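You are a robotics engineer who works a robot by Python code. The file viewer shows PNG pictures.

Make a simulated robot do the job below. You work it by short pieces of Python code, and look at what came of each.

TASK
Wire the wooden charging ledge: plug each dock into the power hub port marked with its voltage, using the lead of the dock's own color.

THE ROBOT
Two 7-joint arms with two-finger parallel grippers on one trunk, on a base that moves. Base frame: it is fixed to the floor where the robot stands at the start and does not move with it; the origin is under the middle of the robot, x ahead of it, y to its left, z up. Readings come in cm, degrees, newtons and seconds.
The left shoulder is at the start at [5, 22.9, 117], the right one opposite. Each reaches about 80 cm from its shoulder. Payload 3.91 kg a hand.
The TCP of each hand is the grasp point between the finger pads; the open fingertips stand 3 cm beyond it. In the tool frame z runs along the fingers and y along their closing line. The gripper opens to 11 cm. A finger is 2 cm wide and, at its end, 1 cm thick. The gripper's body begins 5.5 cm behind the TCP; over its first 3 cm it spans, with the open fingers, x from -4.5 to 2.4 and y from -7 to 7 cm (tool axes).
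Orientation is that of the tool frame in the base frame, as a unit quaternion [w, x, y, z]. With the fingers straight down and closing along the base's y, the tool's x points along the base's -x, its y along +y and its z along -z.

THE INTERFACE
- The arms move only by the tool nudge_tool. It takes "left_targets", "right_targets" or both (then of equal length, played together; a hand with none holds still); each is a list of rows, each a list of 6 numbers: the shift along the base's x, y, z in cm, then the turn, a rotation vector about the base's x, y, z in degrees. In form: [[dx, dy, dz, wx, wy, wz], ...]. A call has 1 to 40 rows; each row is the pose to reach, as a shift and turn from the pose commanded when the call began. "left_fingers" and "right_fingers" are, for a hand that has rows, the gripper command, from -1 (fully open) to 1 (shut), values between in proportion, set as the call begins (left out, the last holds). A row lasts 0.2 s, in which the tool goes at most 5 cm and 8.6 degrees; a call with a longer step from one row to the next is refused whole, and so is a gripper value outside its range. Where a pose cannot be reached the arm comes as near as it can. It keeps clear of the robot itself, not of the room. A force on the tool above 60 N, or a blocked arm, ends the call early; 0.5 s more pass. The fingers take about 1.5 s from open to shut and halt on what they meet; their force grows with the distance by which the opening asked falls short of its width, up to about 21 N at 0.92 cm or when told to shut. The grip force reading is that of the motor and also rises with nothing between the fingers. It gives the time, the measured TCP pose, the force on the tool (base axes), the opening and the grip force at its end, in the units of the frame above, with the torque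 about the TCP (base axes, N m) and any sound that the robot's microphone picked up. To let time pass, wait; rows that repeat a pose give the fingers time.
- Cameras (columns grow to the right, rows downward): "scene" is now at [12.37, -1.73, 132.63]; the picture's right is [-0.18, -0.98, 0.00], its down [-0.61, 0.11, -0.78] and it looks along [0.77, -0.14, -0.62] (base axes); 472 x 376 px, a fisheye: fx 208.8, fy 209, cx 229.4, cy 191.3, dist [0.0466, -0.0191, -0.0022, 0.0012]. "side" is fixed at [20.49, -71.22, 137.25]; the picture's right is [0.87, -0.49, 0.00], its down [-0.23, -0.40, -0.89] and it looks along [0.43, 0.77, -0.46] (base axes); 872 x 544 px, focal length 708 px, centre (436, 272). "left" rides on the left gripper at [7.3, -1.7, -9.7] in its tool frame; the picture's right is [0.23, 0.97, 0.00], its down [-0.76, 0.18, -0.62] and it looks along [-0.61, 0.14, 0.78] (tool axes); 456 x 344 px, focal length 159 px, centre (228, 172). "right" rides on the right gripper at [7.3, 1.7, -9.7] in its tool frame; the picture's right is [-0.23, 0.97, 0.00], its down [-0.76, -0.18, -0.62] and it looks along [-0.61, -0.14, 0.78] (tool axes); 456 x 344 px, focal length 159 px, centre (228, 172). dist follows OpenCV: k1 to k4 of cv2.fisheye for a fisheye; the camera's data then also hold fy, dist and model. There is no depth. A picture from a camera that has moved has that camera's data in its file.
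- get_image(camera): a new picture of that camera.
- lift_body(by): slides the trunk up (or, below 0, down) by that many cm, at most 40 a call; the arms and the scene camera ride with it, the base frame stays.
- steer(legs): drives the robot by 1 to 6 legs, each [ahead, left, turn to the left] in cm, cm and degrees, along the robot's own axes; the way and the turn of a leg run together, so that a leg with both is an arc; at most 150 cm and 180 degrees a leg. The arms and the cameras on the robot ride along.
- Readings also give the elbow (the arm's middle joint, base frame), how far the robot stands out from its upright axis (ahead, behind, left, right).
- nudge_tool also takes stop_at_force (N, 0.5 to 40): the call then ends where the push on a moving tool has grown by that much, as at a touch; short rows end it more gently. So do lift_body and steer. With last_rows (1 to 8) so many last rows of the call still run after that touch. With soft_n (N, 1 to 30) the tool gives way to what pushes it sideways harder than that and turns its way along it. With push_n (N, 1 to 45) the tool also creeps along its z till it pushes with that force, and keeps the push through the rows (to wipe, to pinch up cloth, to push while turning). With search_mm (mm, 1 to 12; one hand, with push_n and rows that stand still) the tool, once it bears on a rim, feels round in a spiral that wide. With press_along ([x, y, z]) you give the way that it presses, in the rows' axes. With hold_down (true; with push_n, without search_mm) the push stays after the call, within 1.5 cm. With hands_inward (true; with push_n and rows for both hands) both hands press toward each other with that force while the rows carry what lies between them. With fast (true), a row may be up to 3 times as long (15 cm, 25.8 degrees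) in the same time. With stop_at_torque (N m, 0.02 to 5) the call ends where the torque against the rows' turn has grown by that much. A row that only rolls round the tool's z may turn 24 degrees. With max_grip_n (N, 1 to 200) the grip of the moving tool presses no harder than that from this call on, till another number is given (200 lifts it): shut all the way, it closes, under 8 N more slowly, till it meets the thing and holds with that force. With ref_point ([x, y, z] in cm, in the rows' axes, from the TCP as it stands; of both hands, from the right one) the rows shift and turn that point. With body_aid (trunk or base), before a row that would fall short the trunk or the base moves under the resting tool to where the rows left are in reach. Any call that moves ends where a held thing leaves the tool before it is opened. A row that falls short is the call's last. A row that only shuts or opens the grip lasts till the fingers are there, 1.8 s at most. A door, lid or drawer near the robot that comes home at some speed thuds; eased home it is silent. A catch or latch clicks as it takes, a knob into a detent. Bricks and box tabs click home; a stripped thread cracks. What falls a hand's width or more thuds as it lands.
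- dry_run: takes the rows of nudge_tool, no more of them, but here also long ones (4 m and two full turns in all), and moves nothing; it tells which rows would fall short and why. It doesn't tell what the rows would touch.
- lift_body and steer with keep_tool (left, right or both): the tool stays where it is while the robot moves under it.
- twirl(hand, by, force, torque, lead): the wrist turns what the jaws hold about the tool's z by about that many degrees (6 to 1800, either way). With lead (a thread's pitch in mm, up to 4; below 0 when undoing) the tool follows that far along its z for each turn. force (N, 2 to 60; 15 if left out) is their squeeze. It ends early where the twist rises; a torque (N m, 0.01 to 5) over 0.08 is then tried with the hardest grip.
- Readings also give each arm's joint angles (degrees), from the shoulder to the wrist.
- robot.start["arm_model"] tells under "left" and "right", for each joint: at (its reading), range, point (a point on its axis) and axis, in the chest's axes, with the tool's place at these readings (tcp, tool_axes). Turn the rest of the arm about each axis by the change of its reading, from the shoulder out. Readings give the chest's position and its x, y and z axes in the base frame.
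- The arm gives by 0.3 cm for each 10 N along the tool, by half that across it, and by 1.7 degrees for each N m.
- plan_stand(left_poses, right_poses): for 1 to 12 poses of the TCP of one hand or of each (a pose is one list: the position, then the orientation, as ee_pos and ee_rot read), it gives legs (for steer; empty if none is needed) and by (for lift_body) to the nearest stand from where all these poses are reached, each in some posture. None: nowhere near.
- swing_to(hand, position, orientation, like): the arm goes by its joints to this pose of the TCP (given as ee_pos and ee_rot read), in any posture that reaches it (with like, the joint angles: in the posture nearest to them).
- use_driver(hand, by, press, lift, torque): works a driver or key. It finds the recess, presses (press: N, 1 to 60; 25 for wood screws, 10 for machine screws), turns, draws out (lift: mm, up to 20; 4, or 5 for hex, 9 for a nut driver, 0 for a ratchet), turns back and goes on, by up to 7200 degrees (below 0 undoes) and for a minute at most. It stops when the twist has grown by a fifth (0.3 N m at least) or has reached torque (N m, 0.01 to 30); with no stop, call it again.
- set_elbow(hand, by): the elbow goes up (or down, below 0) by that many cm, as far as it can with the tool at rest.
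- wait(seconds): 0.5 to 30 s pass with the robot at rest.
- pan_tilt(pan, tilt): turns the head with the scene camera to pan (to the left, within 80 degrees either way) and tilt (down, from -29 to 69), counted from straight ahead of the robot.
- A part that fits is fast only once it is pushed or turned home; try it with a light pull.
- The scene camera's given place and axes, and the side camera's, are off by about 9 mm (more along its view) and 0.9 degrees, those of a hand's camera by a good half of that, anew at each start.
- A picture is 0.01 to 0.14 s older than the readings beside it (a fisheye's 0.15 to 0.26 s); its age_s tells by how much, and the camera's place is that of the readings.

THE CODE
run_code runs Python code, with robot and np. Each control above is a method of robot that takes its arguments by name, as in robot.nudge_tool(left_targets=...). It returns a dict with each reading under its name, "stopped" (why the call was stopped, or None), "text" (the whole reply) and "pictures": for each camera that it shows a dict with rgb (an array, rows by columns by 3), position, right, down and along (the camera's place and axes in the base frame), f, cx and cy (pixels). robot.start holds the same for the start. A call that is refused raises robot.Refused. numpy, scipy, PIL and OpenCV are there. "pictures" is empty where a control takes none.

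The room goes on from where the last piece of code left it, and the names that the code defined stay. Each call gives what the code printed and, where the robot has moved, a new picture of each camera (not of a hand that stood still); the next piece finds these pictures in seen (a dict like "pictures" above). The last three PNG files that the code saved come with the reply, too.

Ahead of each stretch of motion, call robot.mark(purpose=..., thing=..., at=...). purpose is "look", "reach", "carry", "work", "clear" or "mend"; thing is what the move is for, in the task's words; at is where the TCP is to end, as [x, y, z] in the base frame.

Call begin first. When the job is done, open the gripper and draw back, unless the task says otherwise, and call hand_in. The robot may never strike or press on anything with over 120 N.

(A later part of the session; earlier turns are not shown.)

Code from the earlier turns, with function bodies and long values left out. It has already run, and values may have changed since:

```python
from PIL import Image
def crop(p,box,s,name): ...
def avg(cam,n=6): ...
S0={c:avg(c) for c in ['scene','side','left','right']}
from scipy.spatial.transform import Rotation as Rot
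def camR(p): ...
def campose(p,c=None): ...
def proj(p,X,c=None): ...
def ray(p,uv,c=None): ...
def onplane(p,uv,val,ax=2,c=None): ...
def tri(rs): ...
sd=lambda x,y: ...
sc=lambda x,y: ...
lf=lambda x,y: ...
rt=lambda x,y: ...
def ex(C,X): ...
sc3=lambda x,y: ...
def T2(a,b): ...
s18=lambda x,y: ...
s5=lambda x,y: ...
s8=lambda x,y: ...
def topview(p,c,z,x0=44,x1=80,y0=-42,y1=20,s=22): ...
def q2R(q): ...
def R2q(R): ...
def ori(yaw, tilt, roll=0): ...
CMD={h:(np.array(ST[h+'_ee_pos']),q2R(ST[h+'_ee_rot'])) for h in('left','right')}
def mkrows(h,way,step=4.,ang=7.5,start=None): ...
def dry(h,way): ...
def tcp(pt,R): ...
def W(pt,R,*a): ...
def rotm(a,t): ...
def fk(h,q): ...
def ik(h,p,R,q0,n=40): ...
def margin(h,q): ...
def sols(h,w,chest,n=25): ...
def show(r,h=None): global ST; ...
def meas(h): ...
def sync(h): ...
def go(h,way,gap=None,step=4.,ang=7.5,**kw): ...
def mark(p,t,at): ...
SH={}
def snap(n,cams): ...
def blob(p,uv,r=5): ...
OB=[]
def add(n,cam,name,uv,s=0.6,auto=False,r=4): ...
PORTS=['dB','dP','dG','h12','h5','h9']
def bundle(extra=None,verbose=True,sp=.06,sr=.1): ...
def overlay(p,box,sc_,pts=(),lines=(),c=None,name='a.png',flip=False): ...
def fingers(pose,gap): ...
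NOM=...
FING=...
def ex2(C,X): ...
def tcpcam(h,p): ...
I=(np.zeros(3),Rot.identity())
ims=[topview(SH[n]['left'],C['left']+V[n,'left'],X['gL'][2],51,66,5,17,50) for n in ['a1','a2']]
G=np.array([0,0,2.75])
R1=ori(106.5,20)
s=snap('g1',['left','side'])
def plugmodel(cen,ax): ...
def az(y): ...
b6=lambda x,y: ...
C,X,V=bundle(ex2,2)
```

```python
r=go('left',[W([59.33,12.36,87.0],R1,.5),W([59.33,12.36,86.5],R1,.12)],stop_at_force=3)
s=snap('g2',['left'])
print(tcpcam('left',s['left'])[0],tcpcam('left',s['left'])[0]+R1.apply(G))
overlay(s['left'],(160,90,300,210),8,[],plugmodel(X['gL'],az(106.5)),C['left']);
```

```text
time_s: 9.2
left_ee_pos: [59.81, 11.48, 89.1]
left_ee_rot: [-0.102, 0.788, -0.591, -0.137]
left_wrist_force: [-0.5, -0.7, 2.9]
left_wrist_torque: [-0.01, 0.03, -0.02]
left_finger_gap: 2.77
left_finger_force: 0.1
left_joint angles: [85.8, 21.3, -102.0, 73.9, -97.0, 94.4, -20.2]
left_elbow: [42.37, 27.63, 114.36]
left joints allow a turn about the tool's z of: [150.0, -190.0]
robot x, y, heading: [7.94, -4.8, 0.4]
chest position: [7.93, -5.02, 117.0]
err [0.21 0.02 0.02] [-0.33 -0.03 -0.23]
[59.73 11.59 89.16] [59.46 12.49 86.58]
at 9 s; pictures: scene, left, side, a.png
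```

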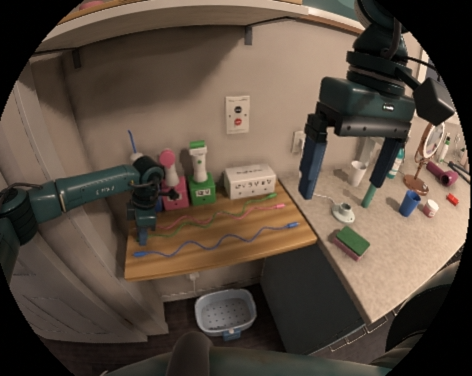

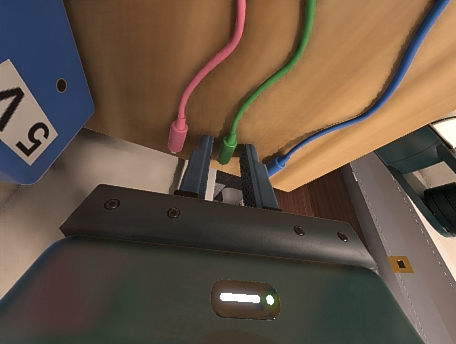

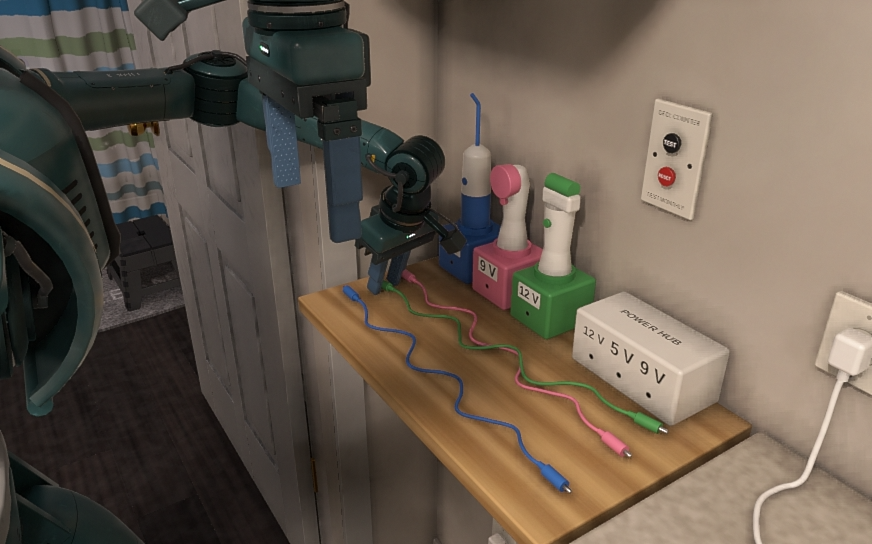

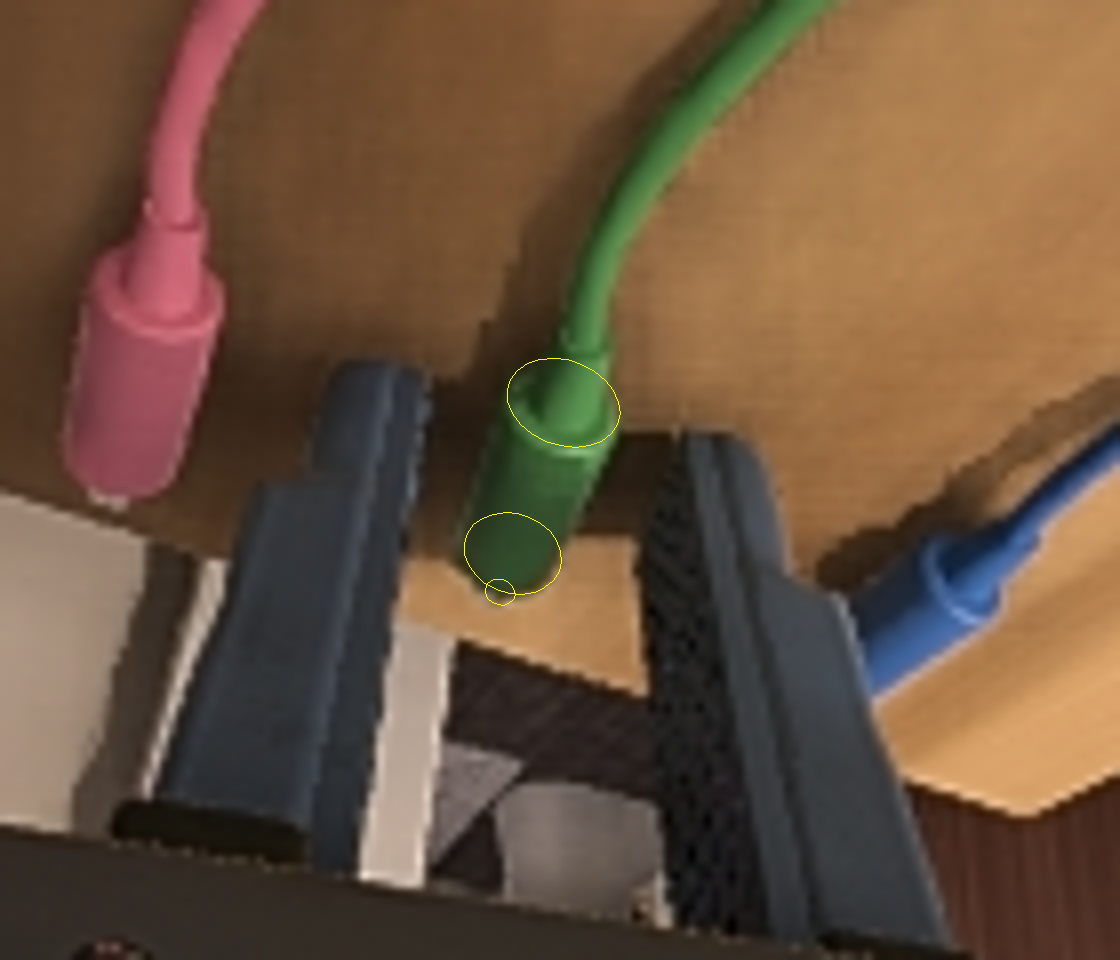

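```python
r=go('left',[W([59.33,12.36,86.58],R1)]*4,gap=0)
s=snap('g3',['left'])
def toolplug(cen,tilt=20,yaw=0):
    t=np.radians(tilt); ax=np.array([-np.cos(t),np.sin(np.radians(yaw)),np.sin(t)]); return plugmodel(np.array(cen,float),ax)
overlay(dict(NOM['left'],rgb=s['left']['rgb']),(180,110,280,190),12,[],toolplug(G),C['left']);
```

```text
time_s: 11.0
left_ee_pos: [59.85, 11.47, 89.1]
left_ee_rot: [-0.102, 0.79, -0.588, -0.137]
left_wrist_force: [0.7, 0.8, 2.9]
left_mean force: [0.52, -0.27, 2.98]
left_wrist_torque: [0.05, 0.0, 0.03]
left_finger_gap: 1.14
left_finger_force: 20.3
left_joint angles: [85.7, 21.2, -102.0, 73.6, -96.9, 94.5, -19.8]
left_elbow: [42.33, 27.05, 114.63]
left joints allow a turn about the tool's z of: [150.0, -190.0]
robot x, y, heading: [7.94, -4.8, 0.4]
chest position: [7.93, -5.03, 116.99]
err [ 0.25  0.01 -0.06] [-0.31 -0.09  0.18]
at 11 s; pictures: scene, left, side, a.png
```

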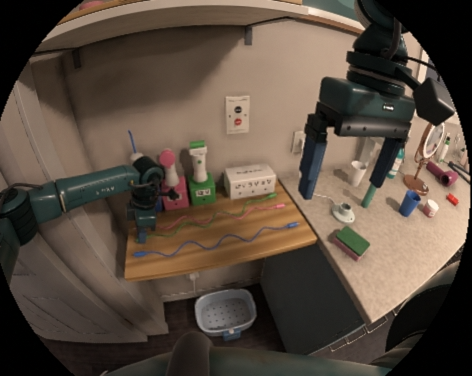

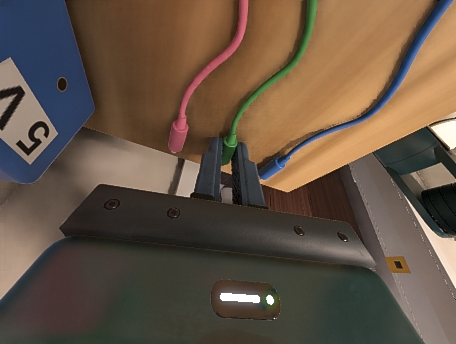

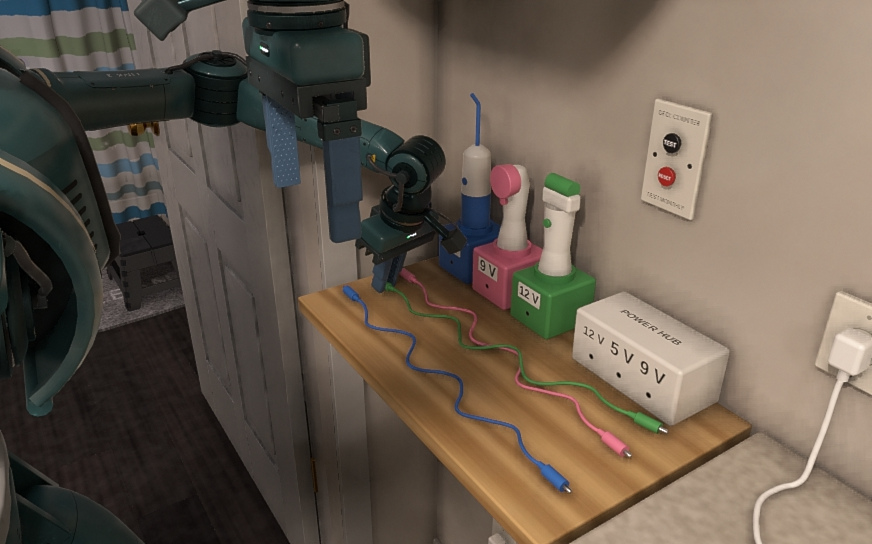

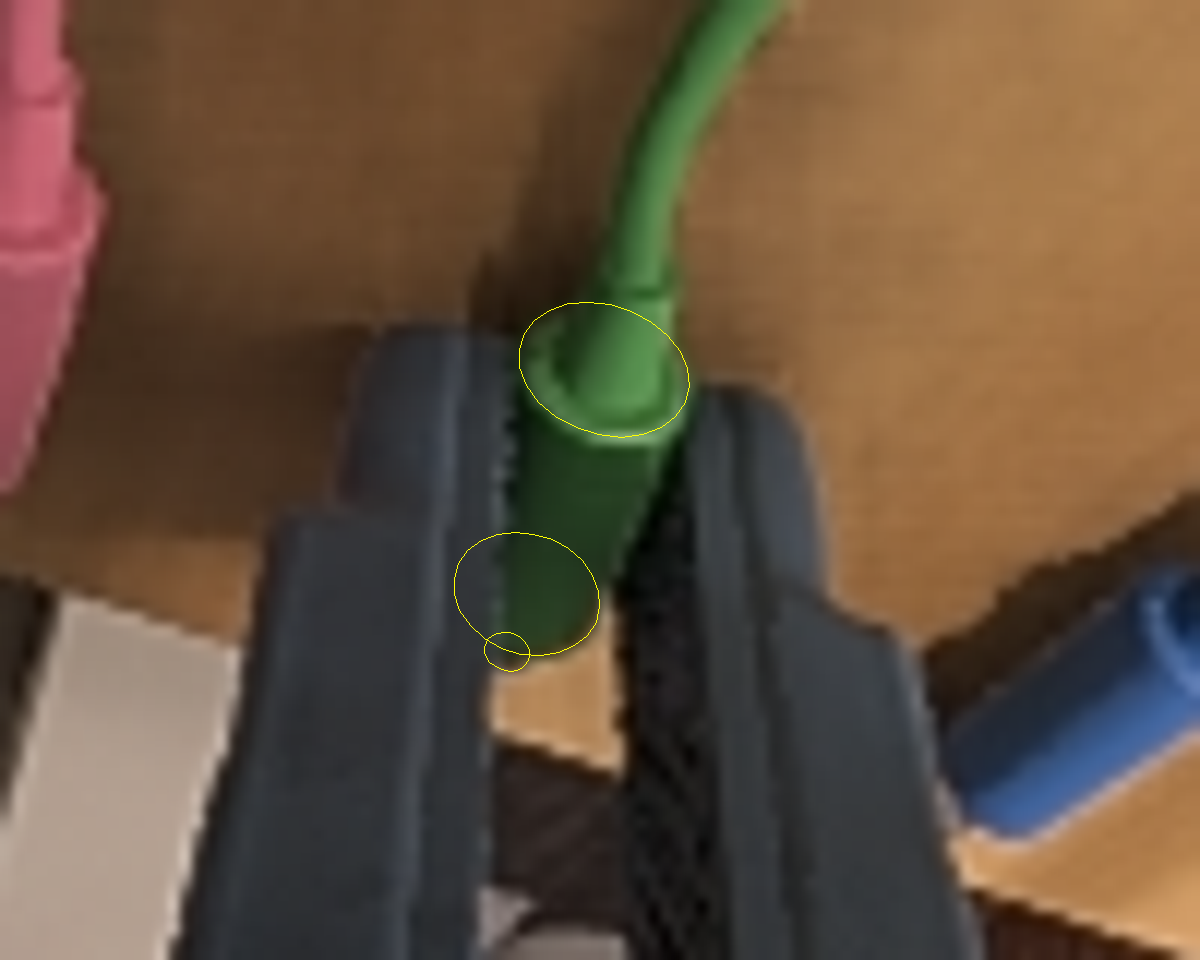

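```python
YW=3.45; N=az(YW); Lv=az(YW+90); R2=ori(YW,20)
mark('carry','green lead to the green 12 V dock',tcp(X['dG']-1.4*N,R2))
r=go('left',[W([59.4,11.6,89.5],ori(103,20),1.5),W([61,1,90.5],ori(50,20)),W(X['dG']-6*N+[0,0,.4],ori(8,20)),W(X['dG']-4.2*N,R2,1)],ang=7)
s=snap('g4',['left','side','scene'])
def status(h,n,port,cen=G,box=None):
    s=SH[n]; p,R=tcpcam(h,s[h]); tip=p+R.apply(np.array(cen)+2.3*np.array([-np.cos(np.radians(20)),0,np.sin(np.radians(20))]))
    d=tip-X[port]; print('tip rel port (along,left,up)',np.array([d@N,d@Lv,d[2]]),'cmd err',p-CMD[h][0],'rot err',np.degrees((R*R2.inv()).as_rotvec()))
    overlay(s[h],(168,105,288,205),10,[X[port]],[p+R.apply(L) for L in toolplug(cen)],C[h])
    if 'side' in s:
        u,v=proj(s['side'],X[port],C['side']).astype(int)
        overlay(s['side'],(u-70,v-45,u+40,v+45),10,[X[port]],[p+R.apply(L) for L in toolplug(cen)],C['side'],'b.png')
status('left','g4','dG')
```

```text
time_s: 15.3
left_ee_pos: [66.28, -7.68, 90.79]
left_ee_rot: [0.174, -0.029, 0.984, 0.008]
left_wrist_force: [-0.8, 0.1, 0.2]
left_wrist_torque: [-0.04, 0.0, 0.0]
left_finger_gap: 1.14
left_finger_force: 21.1
left_joint angles: [87.3, 1.0, -102.8, 62.0, -105.7, 69.8, -110.2]
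left_elbow: [44.07, 16.63, 115.27]
left joints allow a turn about the tool's z of: [60.0, -300.0]
robot x, y, heading: [7.94, -4.8, 0.4]
chest position: [7.94, -5.03, 116.99]
err [-0.   -0.1  -0.03] [ 0.33 -0.05 -0.02]
tip rel port (along,left,up) [-1.81 -0.   -0.03] cmd err [ 0.09 -0.01 -0.04] rot err [ 0.29 -0.14  0.03]
at 15 s; pictures: scene, left, side, a.png, b.png
```

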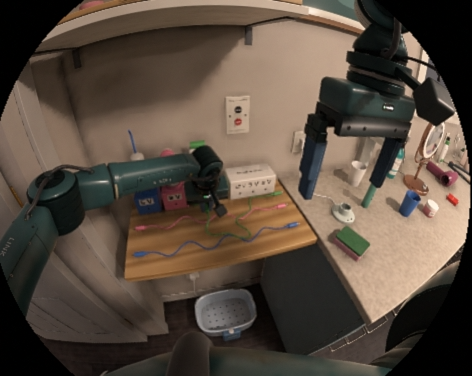

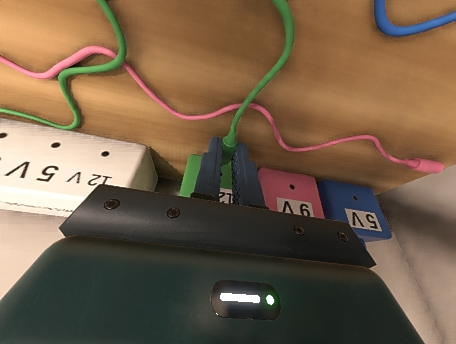

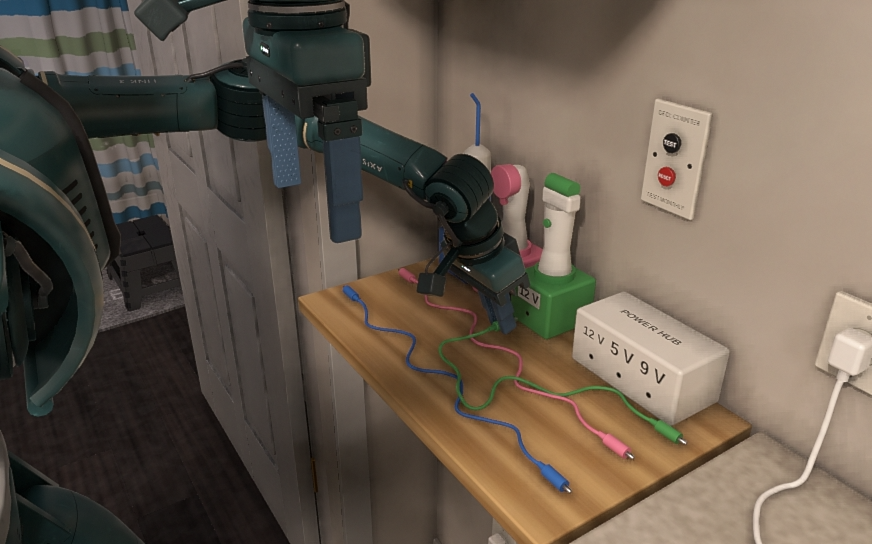

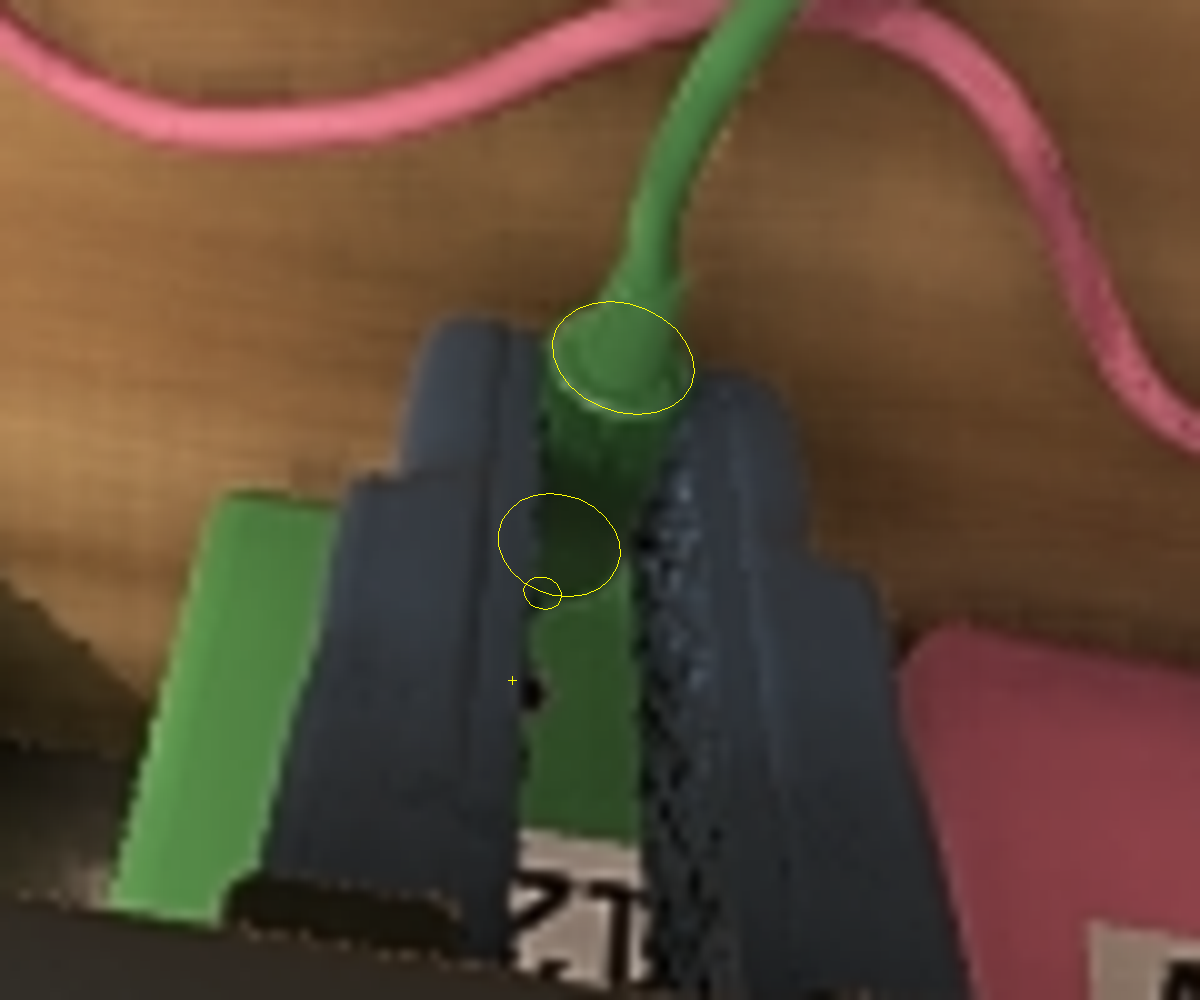

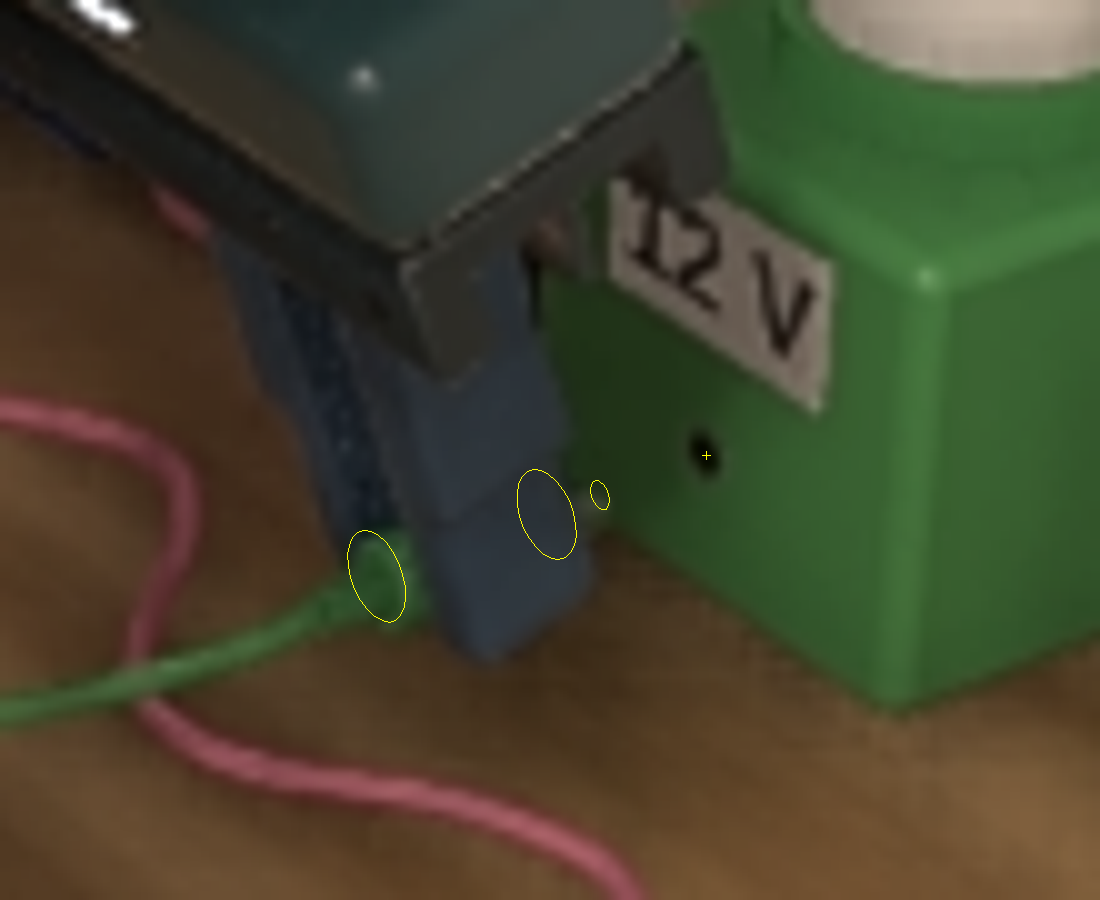

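```python
for k in['dB','dP','h12','h5']: add('g4','left',k,proj(s['left'],X[k],C['left']),auto=True,r=6)
add('g4','left','dG',(168+52.2,105+69.0),.5)
add('g2','left','dB',(61.5,86),auto=True,r=10)
C,X,V=bundle(ex2,2)
def rel(h,n,port,cen=G):
    s=SH[n]; R,t=campose(s[h],C[h]+V.get((n,h),0)); Rn,tn=campose(NOM[h],C[h])
    Rt=R@Rn.T; pt=t-Rt@tn
    tip=pt+Rt@(np.array(cen)+2.3*np.array([-np.cos(np.radians(20)),0,np.sin(np.radians(20))])); d=tip-X[port]
    return np.array([d@N,d@Lv,d[2]])
print(rel('left','g4','dG')); status('left','g4','dG')
```

```text
moved g4 left h12 [2.48 1.17]
moved g4 left h5 [2.67 1.37]
chi2 64.19618963548788 dof 146
scene [-0.25  0.21  0.47 -0.35 -0.22  0.31] [0.33 0.32 0.18 0.27 0.27 0.16]
side [ 0.4   0.51 -0.11  0.07  0.38 -0.07] [0.32 0.3  0.27 0.17 0.18 0.19]
left [-0.    0.03 -0.29 -0.18  0.33 -0.16] [0.04 0.04 0.05 0.11 0.12 0.11]
right [-0.08 -0.06  0.47 -0.19  0.52 -0.13] [0.06 0.06 0.08 0.16 0.15 0.14]
bL [54.15 12.39 86.61] [0.06 0.07 0.09] [0.6 0.3 0.3 0.3 0.3 0.2 0.6]
bR [ 56.86 -31.9   86.62] [0.13 0.11 0.12] [0.  0.2 0.4 0.3]
cFL [47.59 16.22 85.62] [0.1  0.15 0.17] [0.1 0.7 0.  0.5 1.3 0.9 2. ]
cFR [ 51.11 -37.6   85.52] [0.29 0.35 0.47] [0.3 0.4 0.3]
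dB [70.33 10.78 88.3 ] [0.06 0.07 0.08] [0.2 0.1 0.2 0.1 0.1 0.1 0.  0. ]
dG [71.45 -7.21 88.3 ] [0.08 0.06 0.08] [0.  0.2 0.2 0.2 0.  0.1 0.2]
dP [70.89  1.79 88.29] [0.07 0.06 0.08] [0.  0.  0.1 0.  0.1]
door [50.75 39.27 -0.04] [0.46 0.64 1.48] [0.5 0.3]
gL [59.45 12.51 86.56] [0.06 0.08 0.09] [0.5 0.2 0.7 0.7 0.2 0.4 0.5]
gR [ 71.05 -30.13  86.58] [0.17 0.13 0.12] [0.2 0.4 0.1]
h12 [ 72.16 -19.23  88.32] [0.09 0.07 0.08] [0.1 0.3 0.2 0.2 0.1]
h5 [ 72.44 -23.72  88.32] [0.1  0.07 0.09] [0.1 0.2 0.1 0.3 0.1]
h9 [ 72.72 -28.2   88.32] [0.11 0.08 0.09] [0.  0.1 0.1 0.1]
jamb [55.45 25.87 -0.03] [0.48 0.49 1.49] [0.2 0.1]
pL [63.87 13.3  86.63] [0.07 0.09 0.1 ] [0.9 0.3 0.6 1.1 0.3 0.4]
pR [ 65.44 -31.02  86.62] [0.14 0.11 0.12] [0.1 0.8 0.6 0.3]
('0', 'left') [ 0.03 -0.01  0.01  0.03  0.08 -0.02]
('0', 'right') [ 0.04  0.   -0.01 -0.02  0.09 -0.01]
('0', 'scene') [-0.01  0.   -0.   -0.01 -0.02  0.01]
('a1', 'left') [ 0.01  0.03 -0.02 -0.01  0.01 -0.06]
('a2', 'left') [ 0.01  0.03  0.04 -0.06  0.04 -0.01]
('a2', 'scene') [ 0.    0.    0.   -0.    0.01 -0.  ]
('g1', 'left') [ 0.03 -0.   -0.03 -0.01 -0.01  0.05]
('g2', 'left') [-0.01 -0.03 -0.03  0.02 -0.02  0.01]
('g4', 'left') [-0.03 -0.04 -0.03  0.04 -0.04 -0.02]
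[-1.88 -0.12 -0.12]
tip rel port (along,left,up) [-1.84 -0.06 -0.09] cmd err [ 0.09 -0.01 -0.04] rot err [ 0.29 -0.14  0.03]
at 15 s; pictures: a.png, b.png
```

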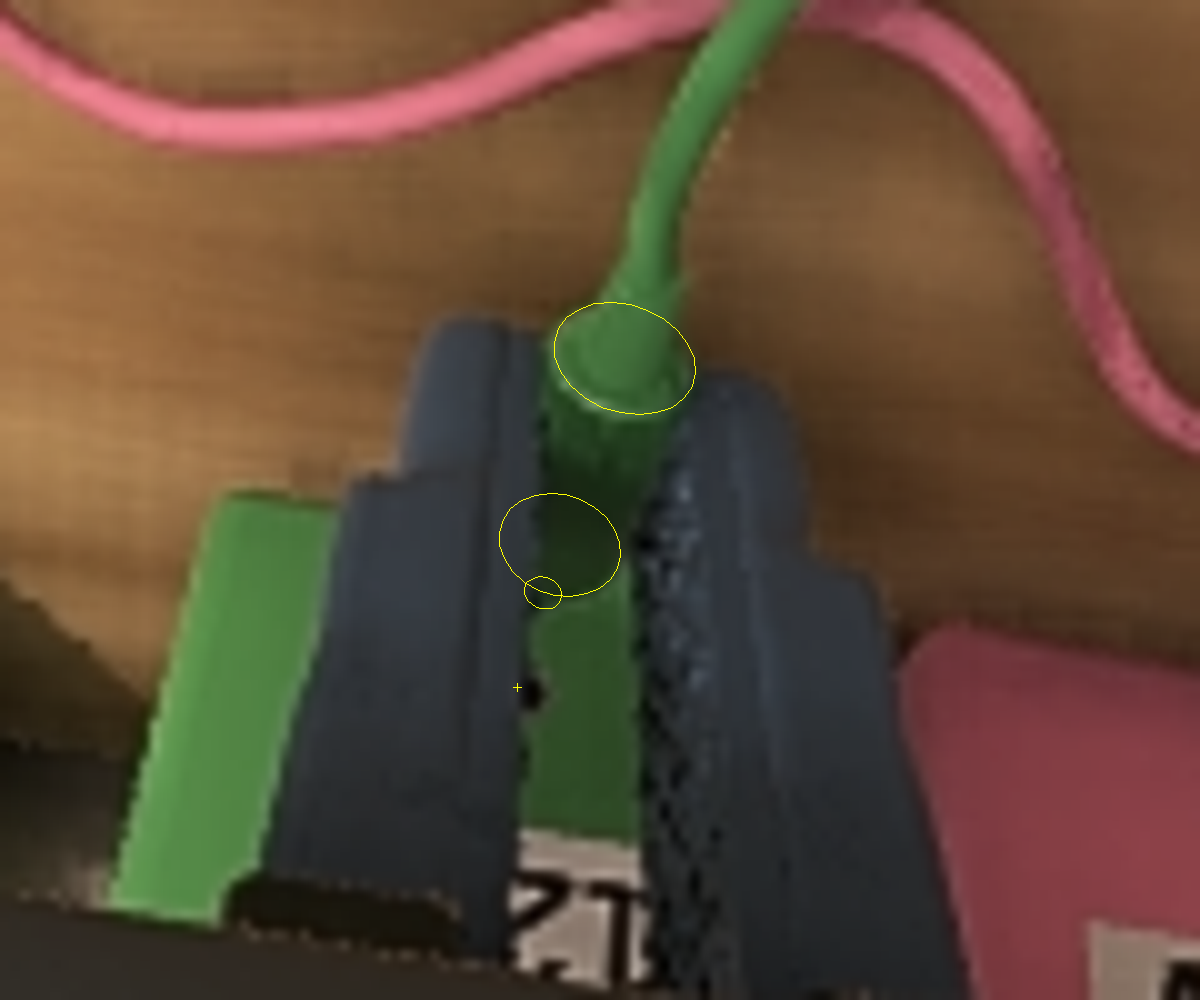

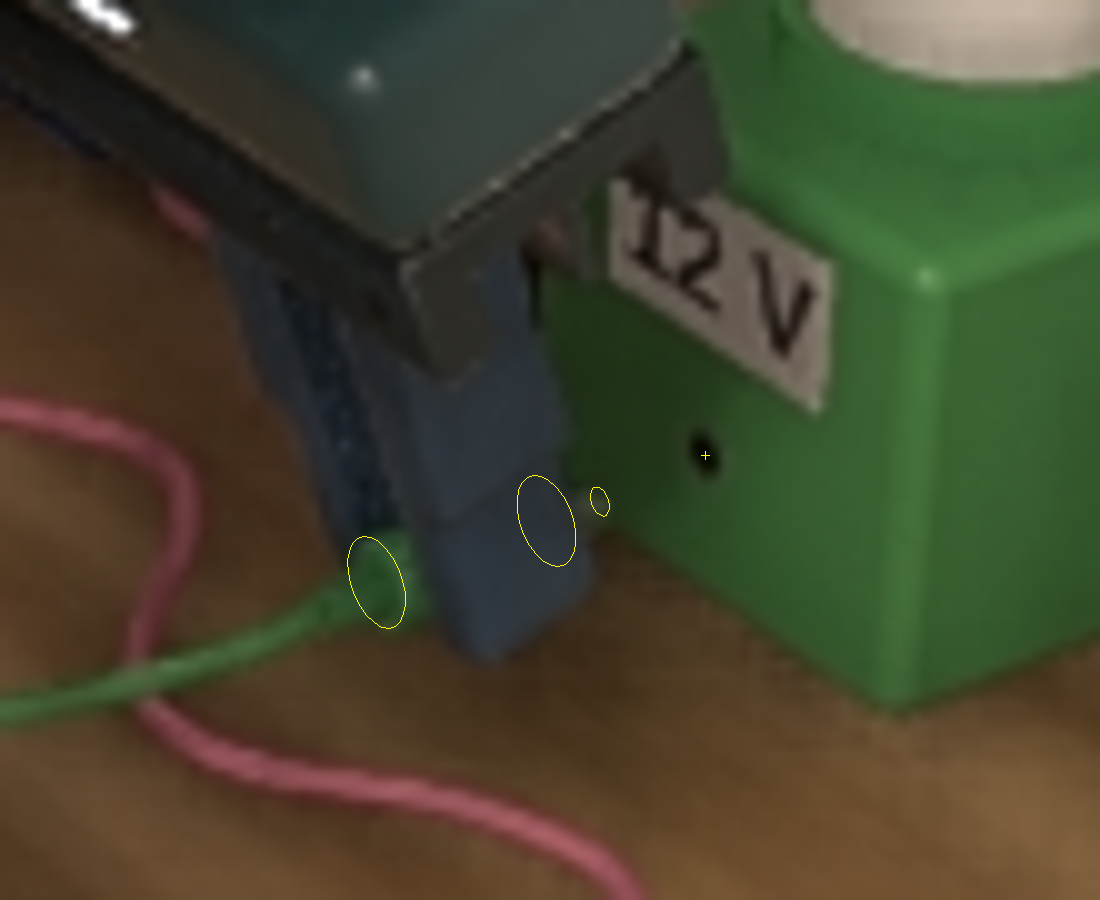

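```python
mark('work','green lead into the green 12 V dock',tcp(X['dG']-1.4*N,R2))
p0=CMD['left'][0]+.12*Lv+[0,0,.09]
r=go('left',[(p0+1.4*N,R2,.47),(p0+3.0*N,R2,.16)],stop_at_force=7)
s=snap('g5',['left','side']); status('left','g5','dG')
```

```text
time_s: 18.2
left_ee_pos: [68.62, -7.37, 90.88]
left_ee_rot: [0.169, -0.028, 0.985, 0.005]
left_wrist_force: [-0.6, -1.1, 0.3]
left_wrist_torque: [-0.01, 0.03, -0.06]
left_finger_gap: 1.14
left_finger_force: 20.7
left_joint angles: [86.5, -1.4, -101.7, 53.7, -103.7, 69.0, -116.7]
left_elbow: [44.07, 15.57, 114.62]
left joints allow a turn about the tool's z of: [50.0, -310.0]
robot x, y, heading: [7.95, -4.8, 0.4]
chest position: [7.94, -5.04, 116.99]
stopped in row 12 (left hand): the force on the tool changed by as much as was asked; the commanded pose now lies on the row's line, as far along as the tool got
err [-0.65 -0.09 -0.03] [-0.01  0.53 -0.19]
tip rel port (along,left,up) [0.38 0.04 0.  ] cmd err [-0.02  0.04  0.03] rot err [-0.02  0.4  -0.15]
at 18 s; pictures: scene, left, side, a.png, b.png
```

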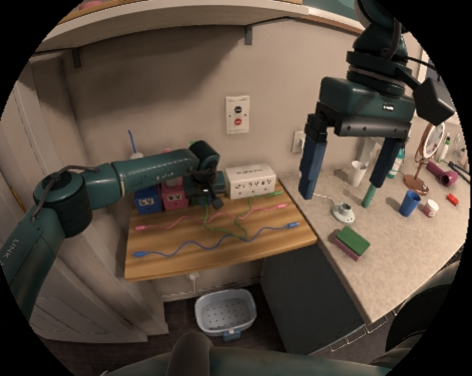

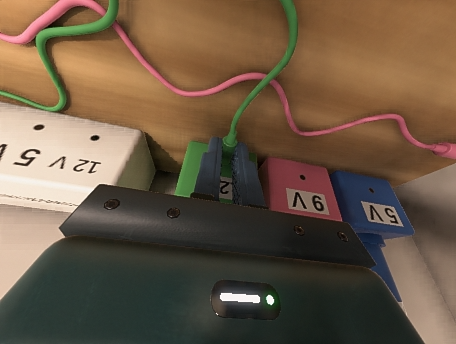

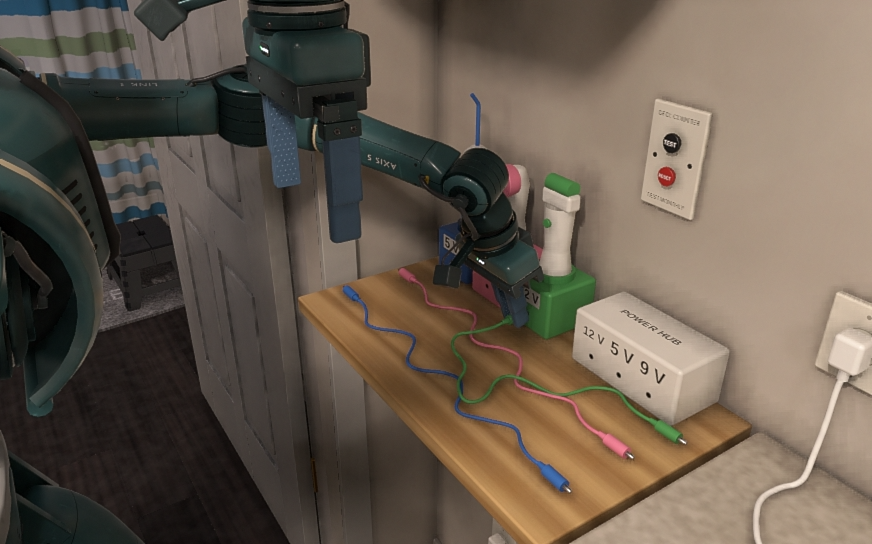

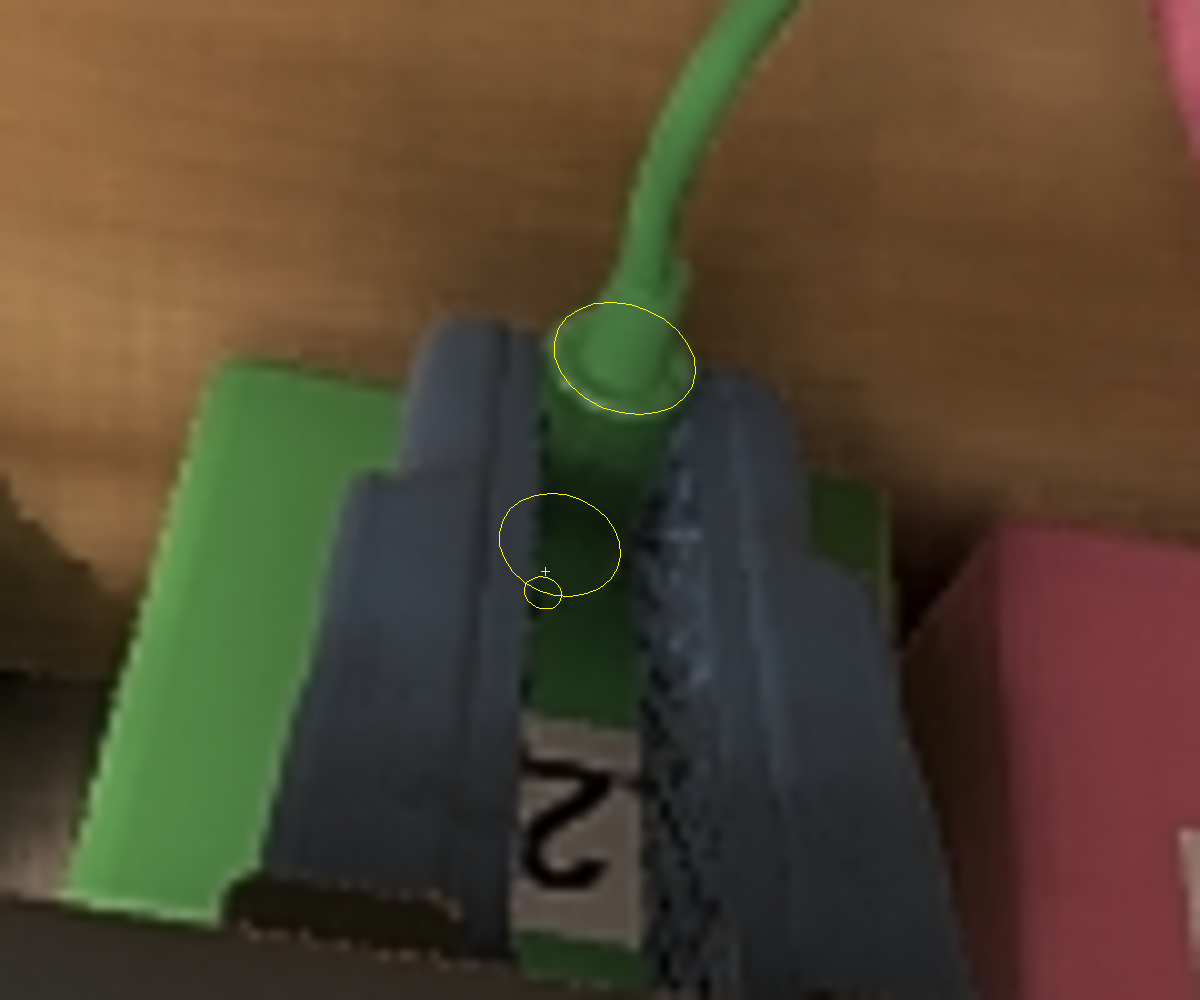

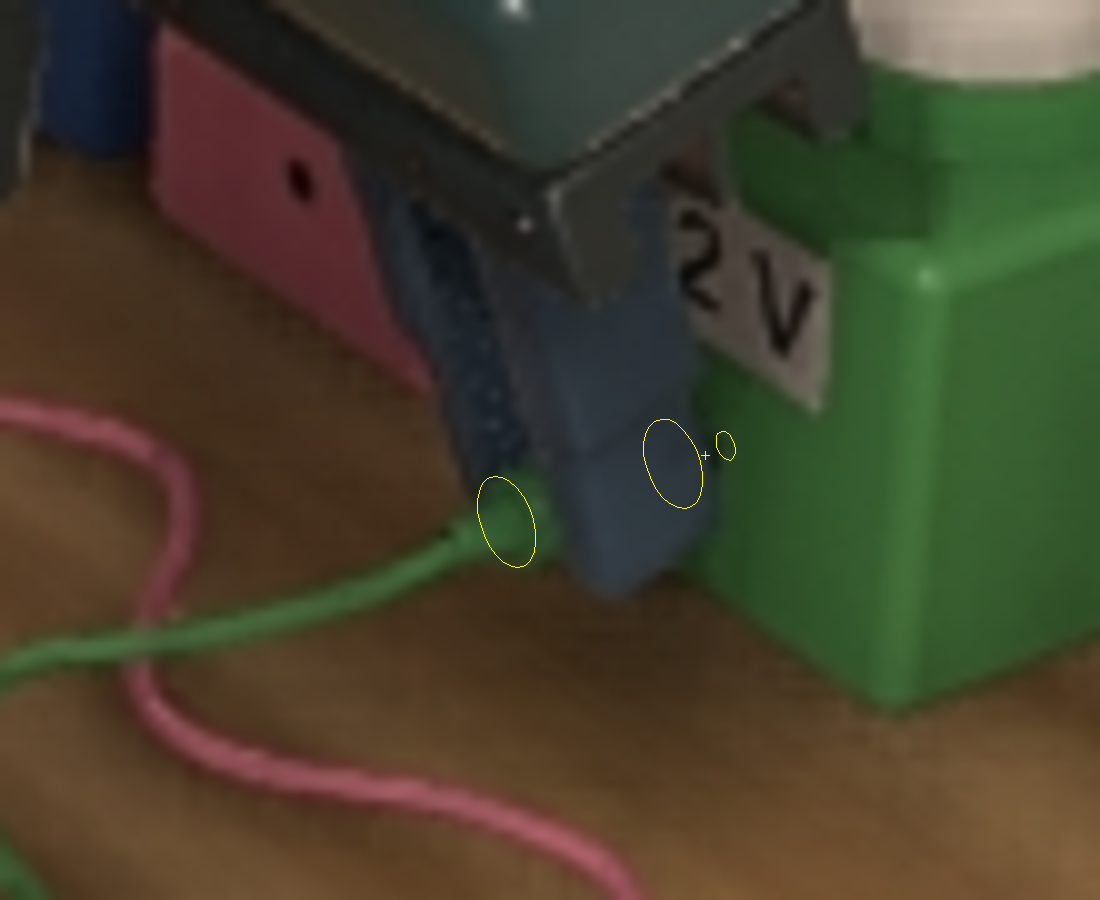

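```python
p0,Rc=CMD['left']
r=go('left',[(p0+1.0*N,Rc,.125)],stop_at_force=17)
s=snap('g6',['left','side']); status('left','g6','dG')
```

```text
time_s: 20.4
left_ee_pos: [69.25, -7.27, 90.88]
left_ee_rot: [0.169, -0.028, 0.985, 0.005]
left_wrist_force: [-9.5, -0.6, 1.8]
left_wrist_torque: [-0.01, 0.19, -0.03]
left_finger_gap: 1.14
left_finger_force: 21.6
left_joint angles: [86.1, -2.2, -101.5, 51.2, -103.2, 68.6, -118.5]
left_elbow: [43.68, 14.82, 114.58]
left joints allow a turn about the tool's z of: [50.0, -300.0]
robot x, y, heading: [7.94, -4.8, 0.4]
chest position: [7.8, -4.95, 116.85]
heard: snap
err [-0.37  0.04  0.  ] [0. 0. 0.]
tip rel port (along,left,up) [0.87 0.04 0.1 ] cmd err [-0.53  0.02  0.12] rot err [-0.11  0.36 -0.24]
at 20 s; pictures: scene, left, side, a.png, b.png
```

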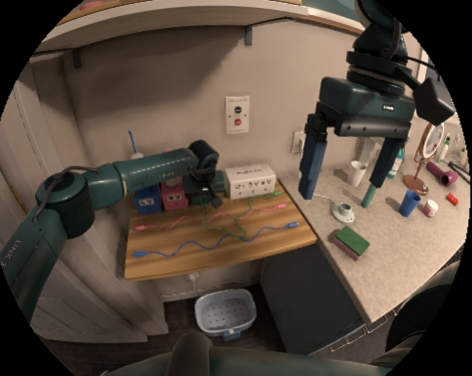

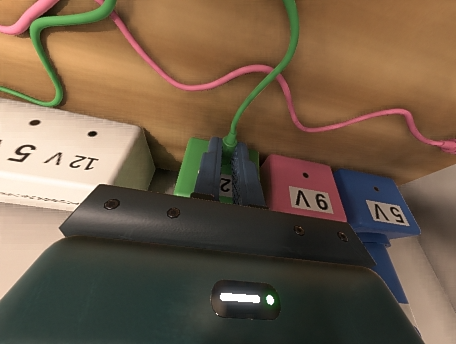

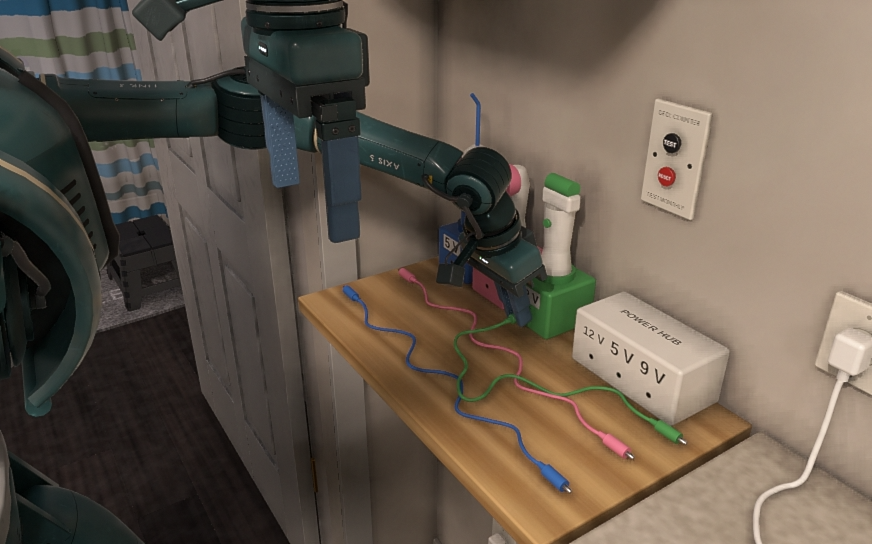

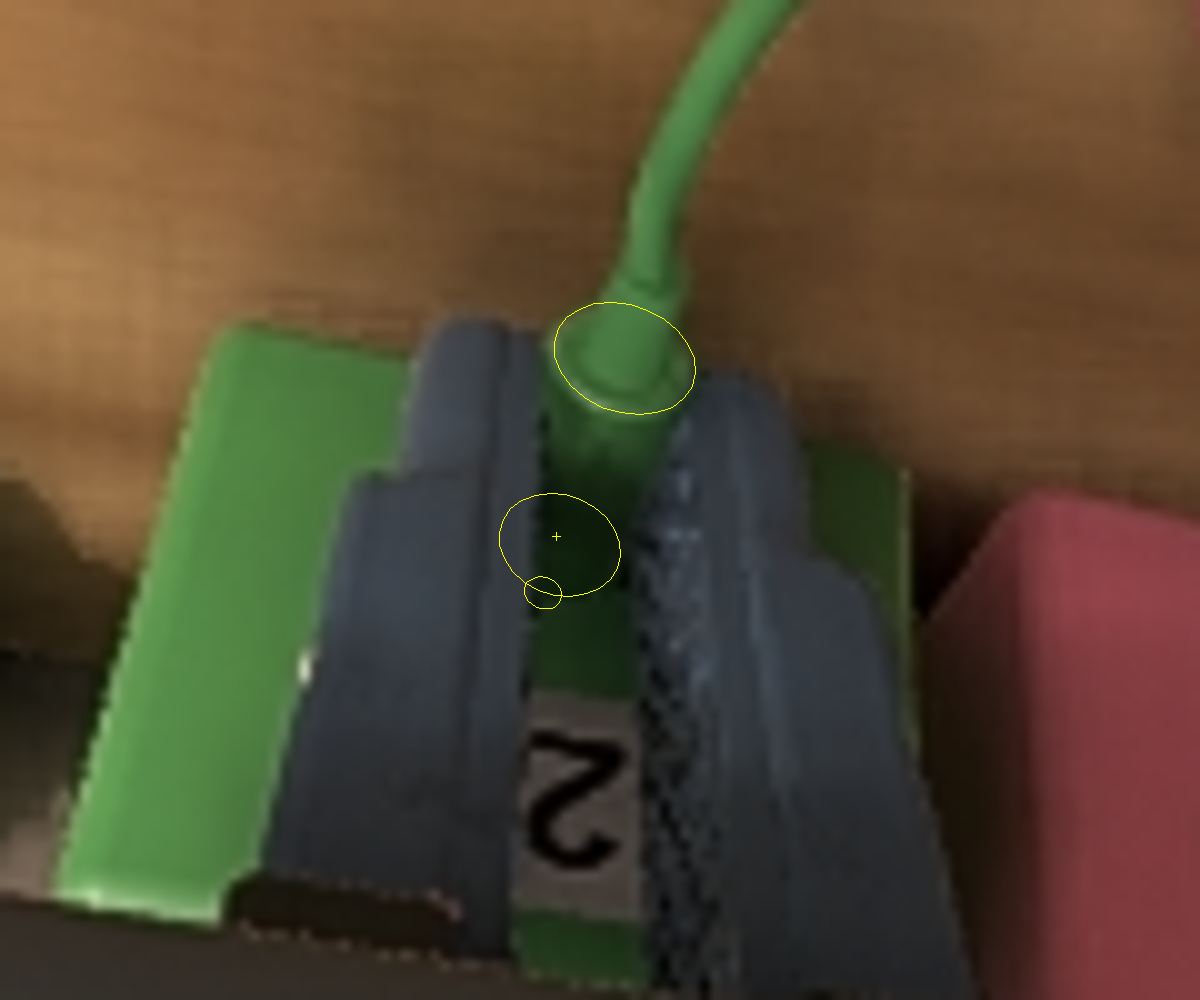

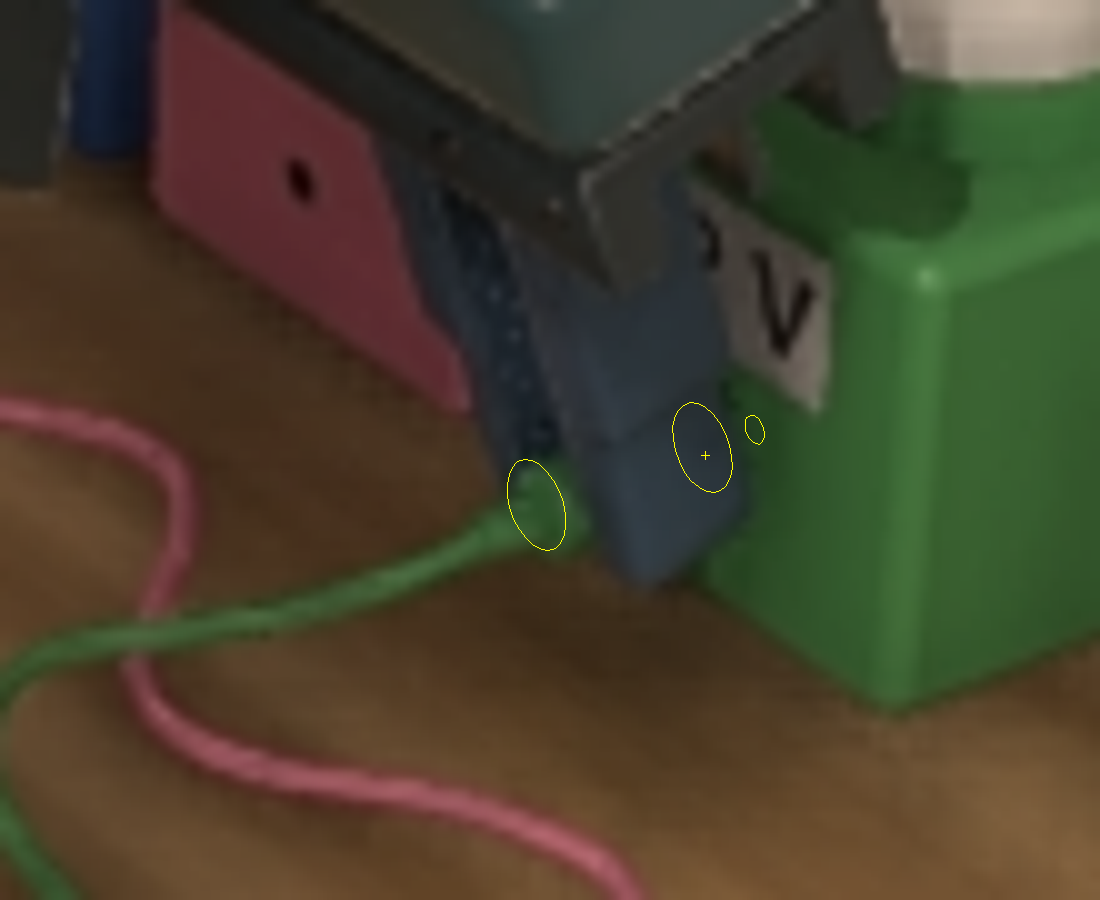

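```python
p0,Rc=CMD['left']
r=go('left',[(p0-.56*N,Rc,.2)]+[(p0-.56*N,Rc)]*2)
s=snap('g7',['left']); status('left','g7','dG')
```

```text
time_s: 21.4
left_ee_pos: [69.23, -7.27, 90.85]
left_ee_rot: [0.175, -0.028, 0.984, 0.003]
left_wrist_force: [1.9, -1.7, -1.0]
left_mean force: [1.77, -2.42, -0.36]
left_wrist_torque: [-0.05, -0.02, -0.03]
left_finger_gap: 1.14
left_finger_force: 21.1
left_joint angles: [86.3, -1.6, -101.7, 52.8, -104.0, 68.2, -117.2]
left_elbow: [43.73, 15.14, 114.68]
left joints allow a turn about the tool's z of: [50.0, -310.0]
robot x, y, heading: [7.95, -4.8, 0.4]
chest position: [7.95, -5.0, 117.09]
err [ 0.17  0.07 -0.03] [-0.21 -0.7  -0.04]
tip rel port (along,left,up) [ 0.92  0.14 -0.04] cmd err [ 0.06  0.15 -0.04] rot err [-0.07 -0.19 -0.25]
at 21 s; pictures: scene, side, a.png
```

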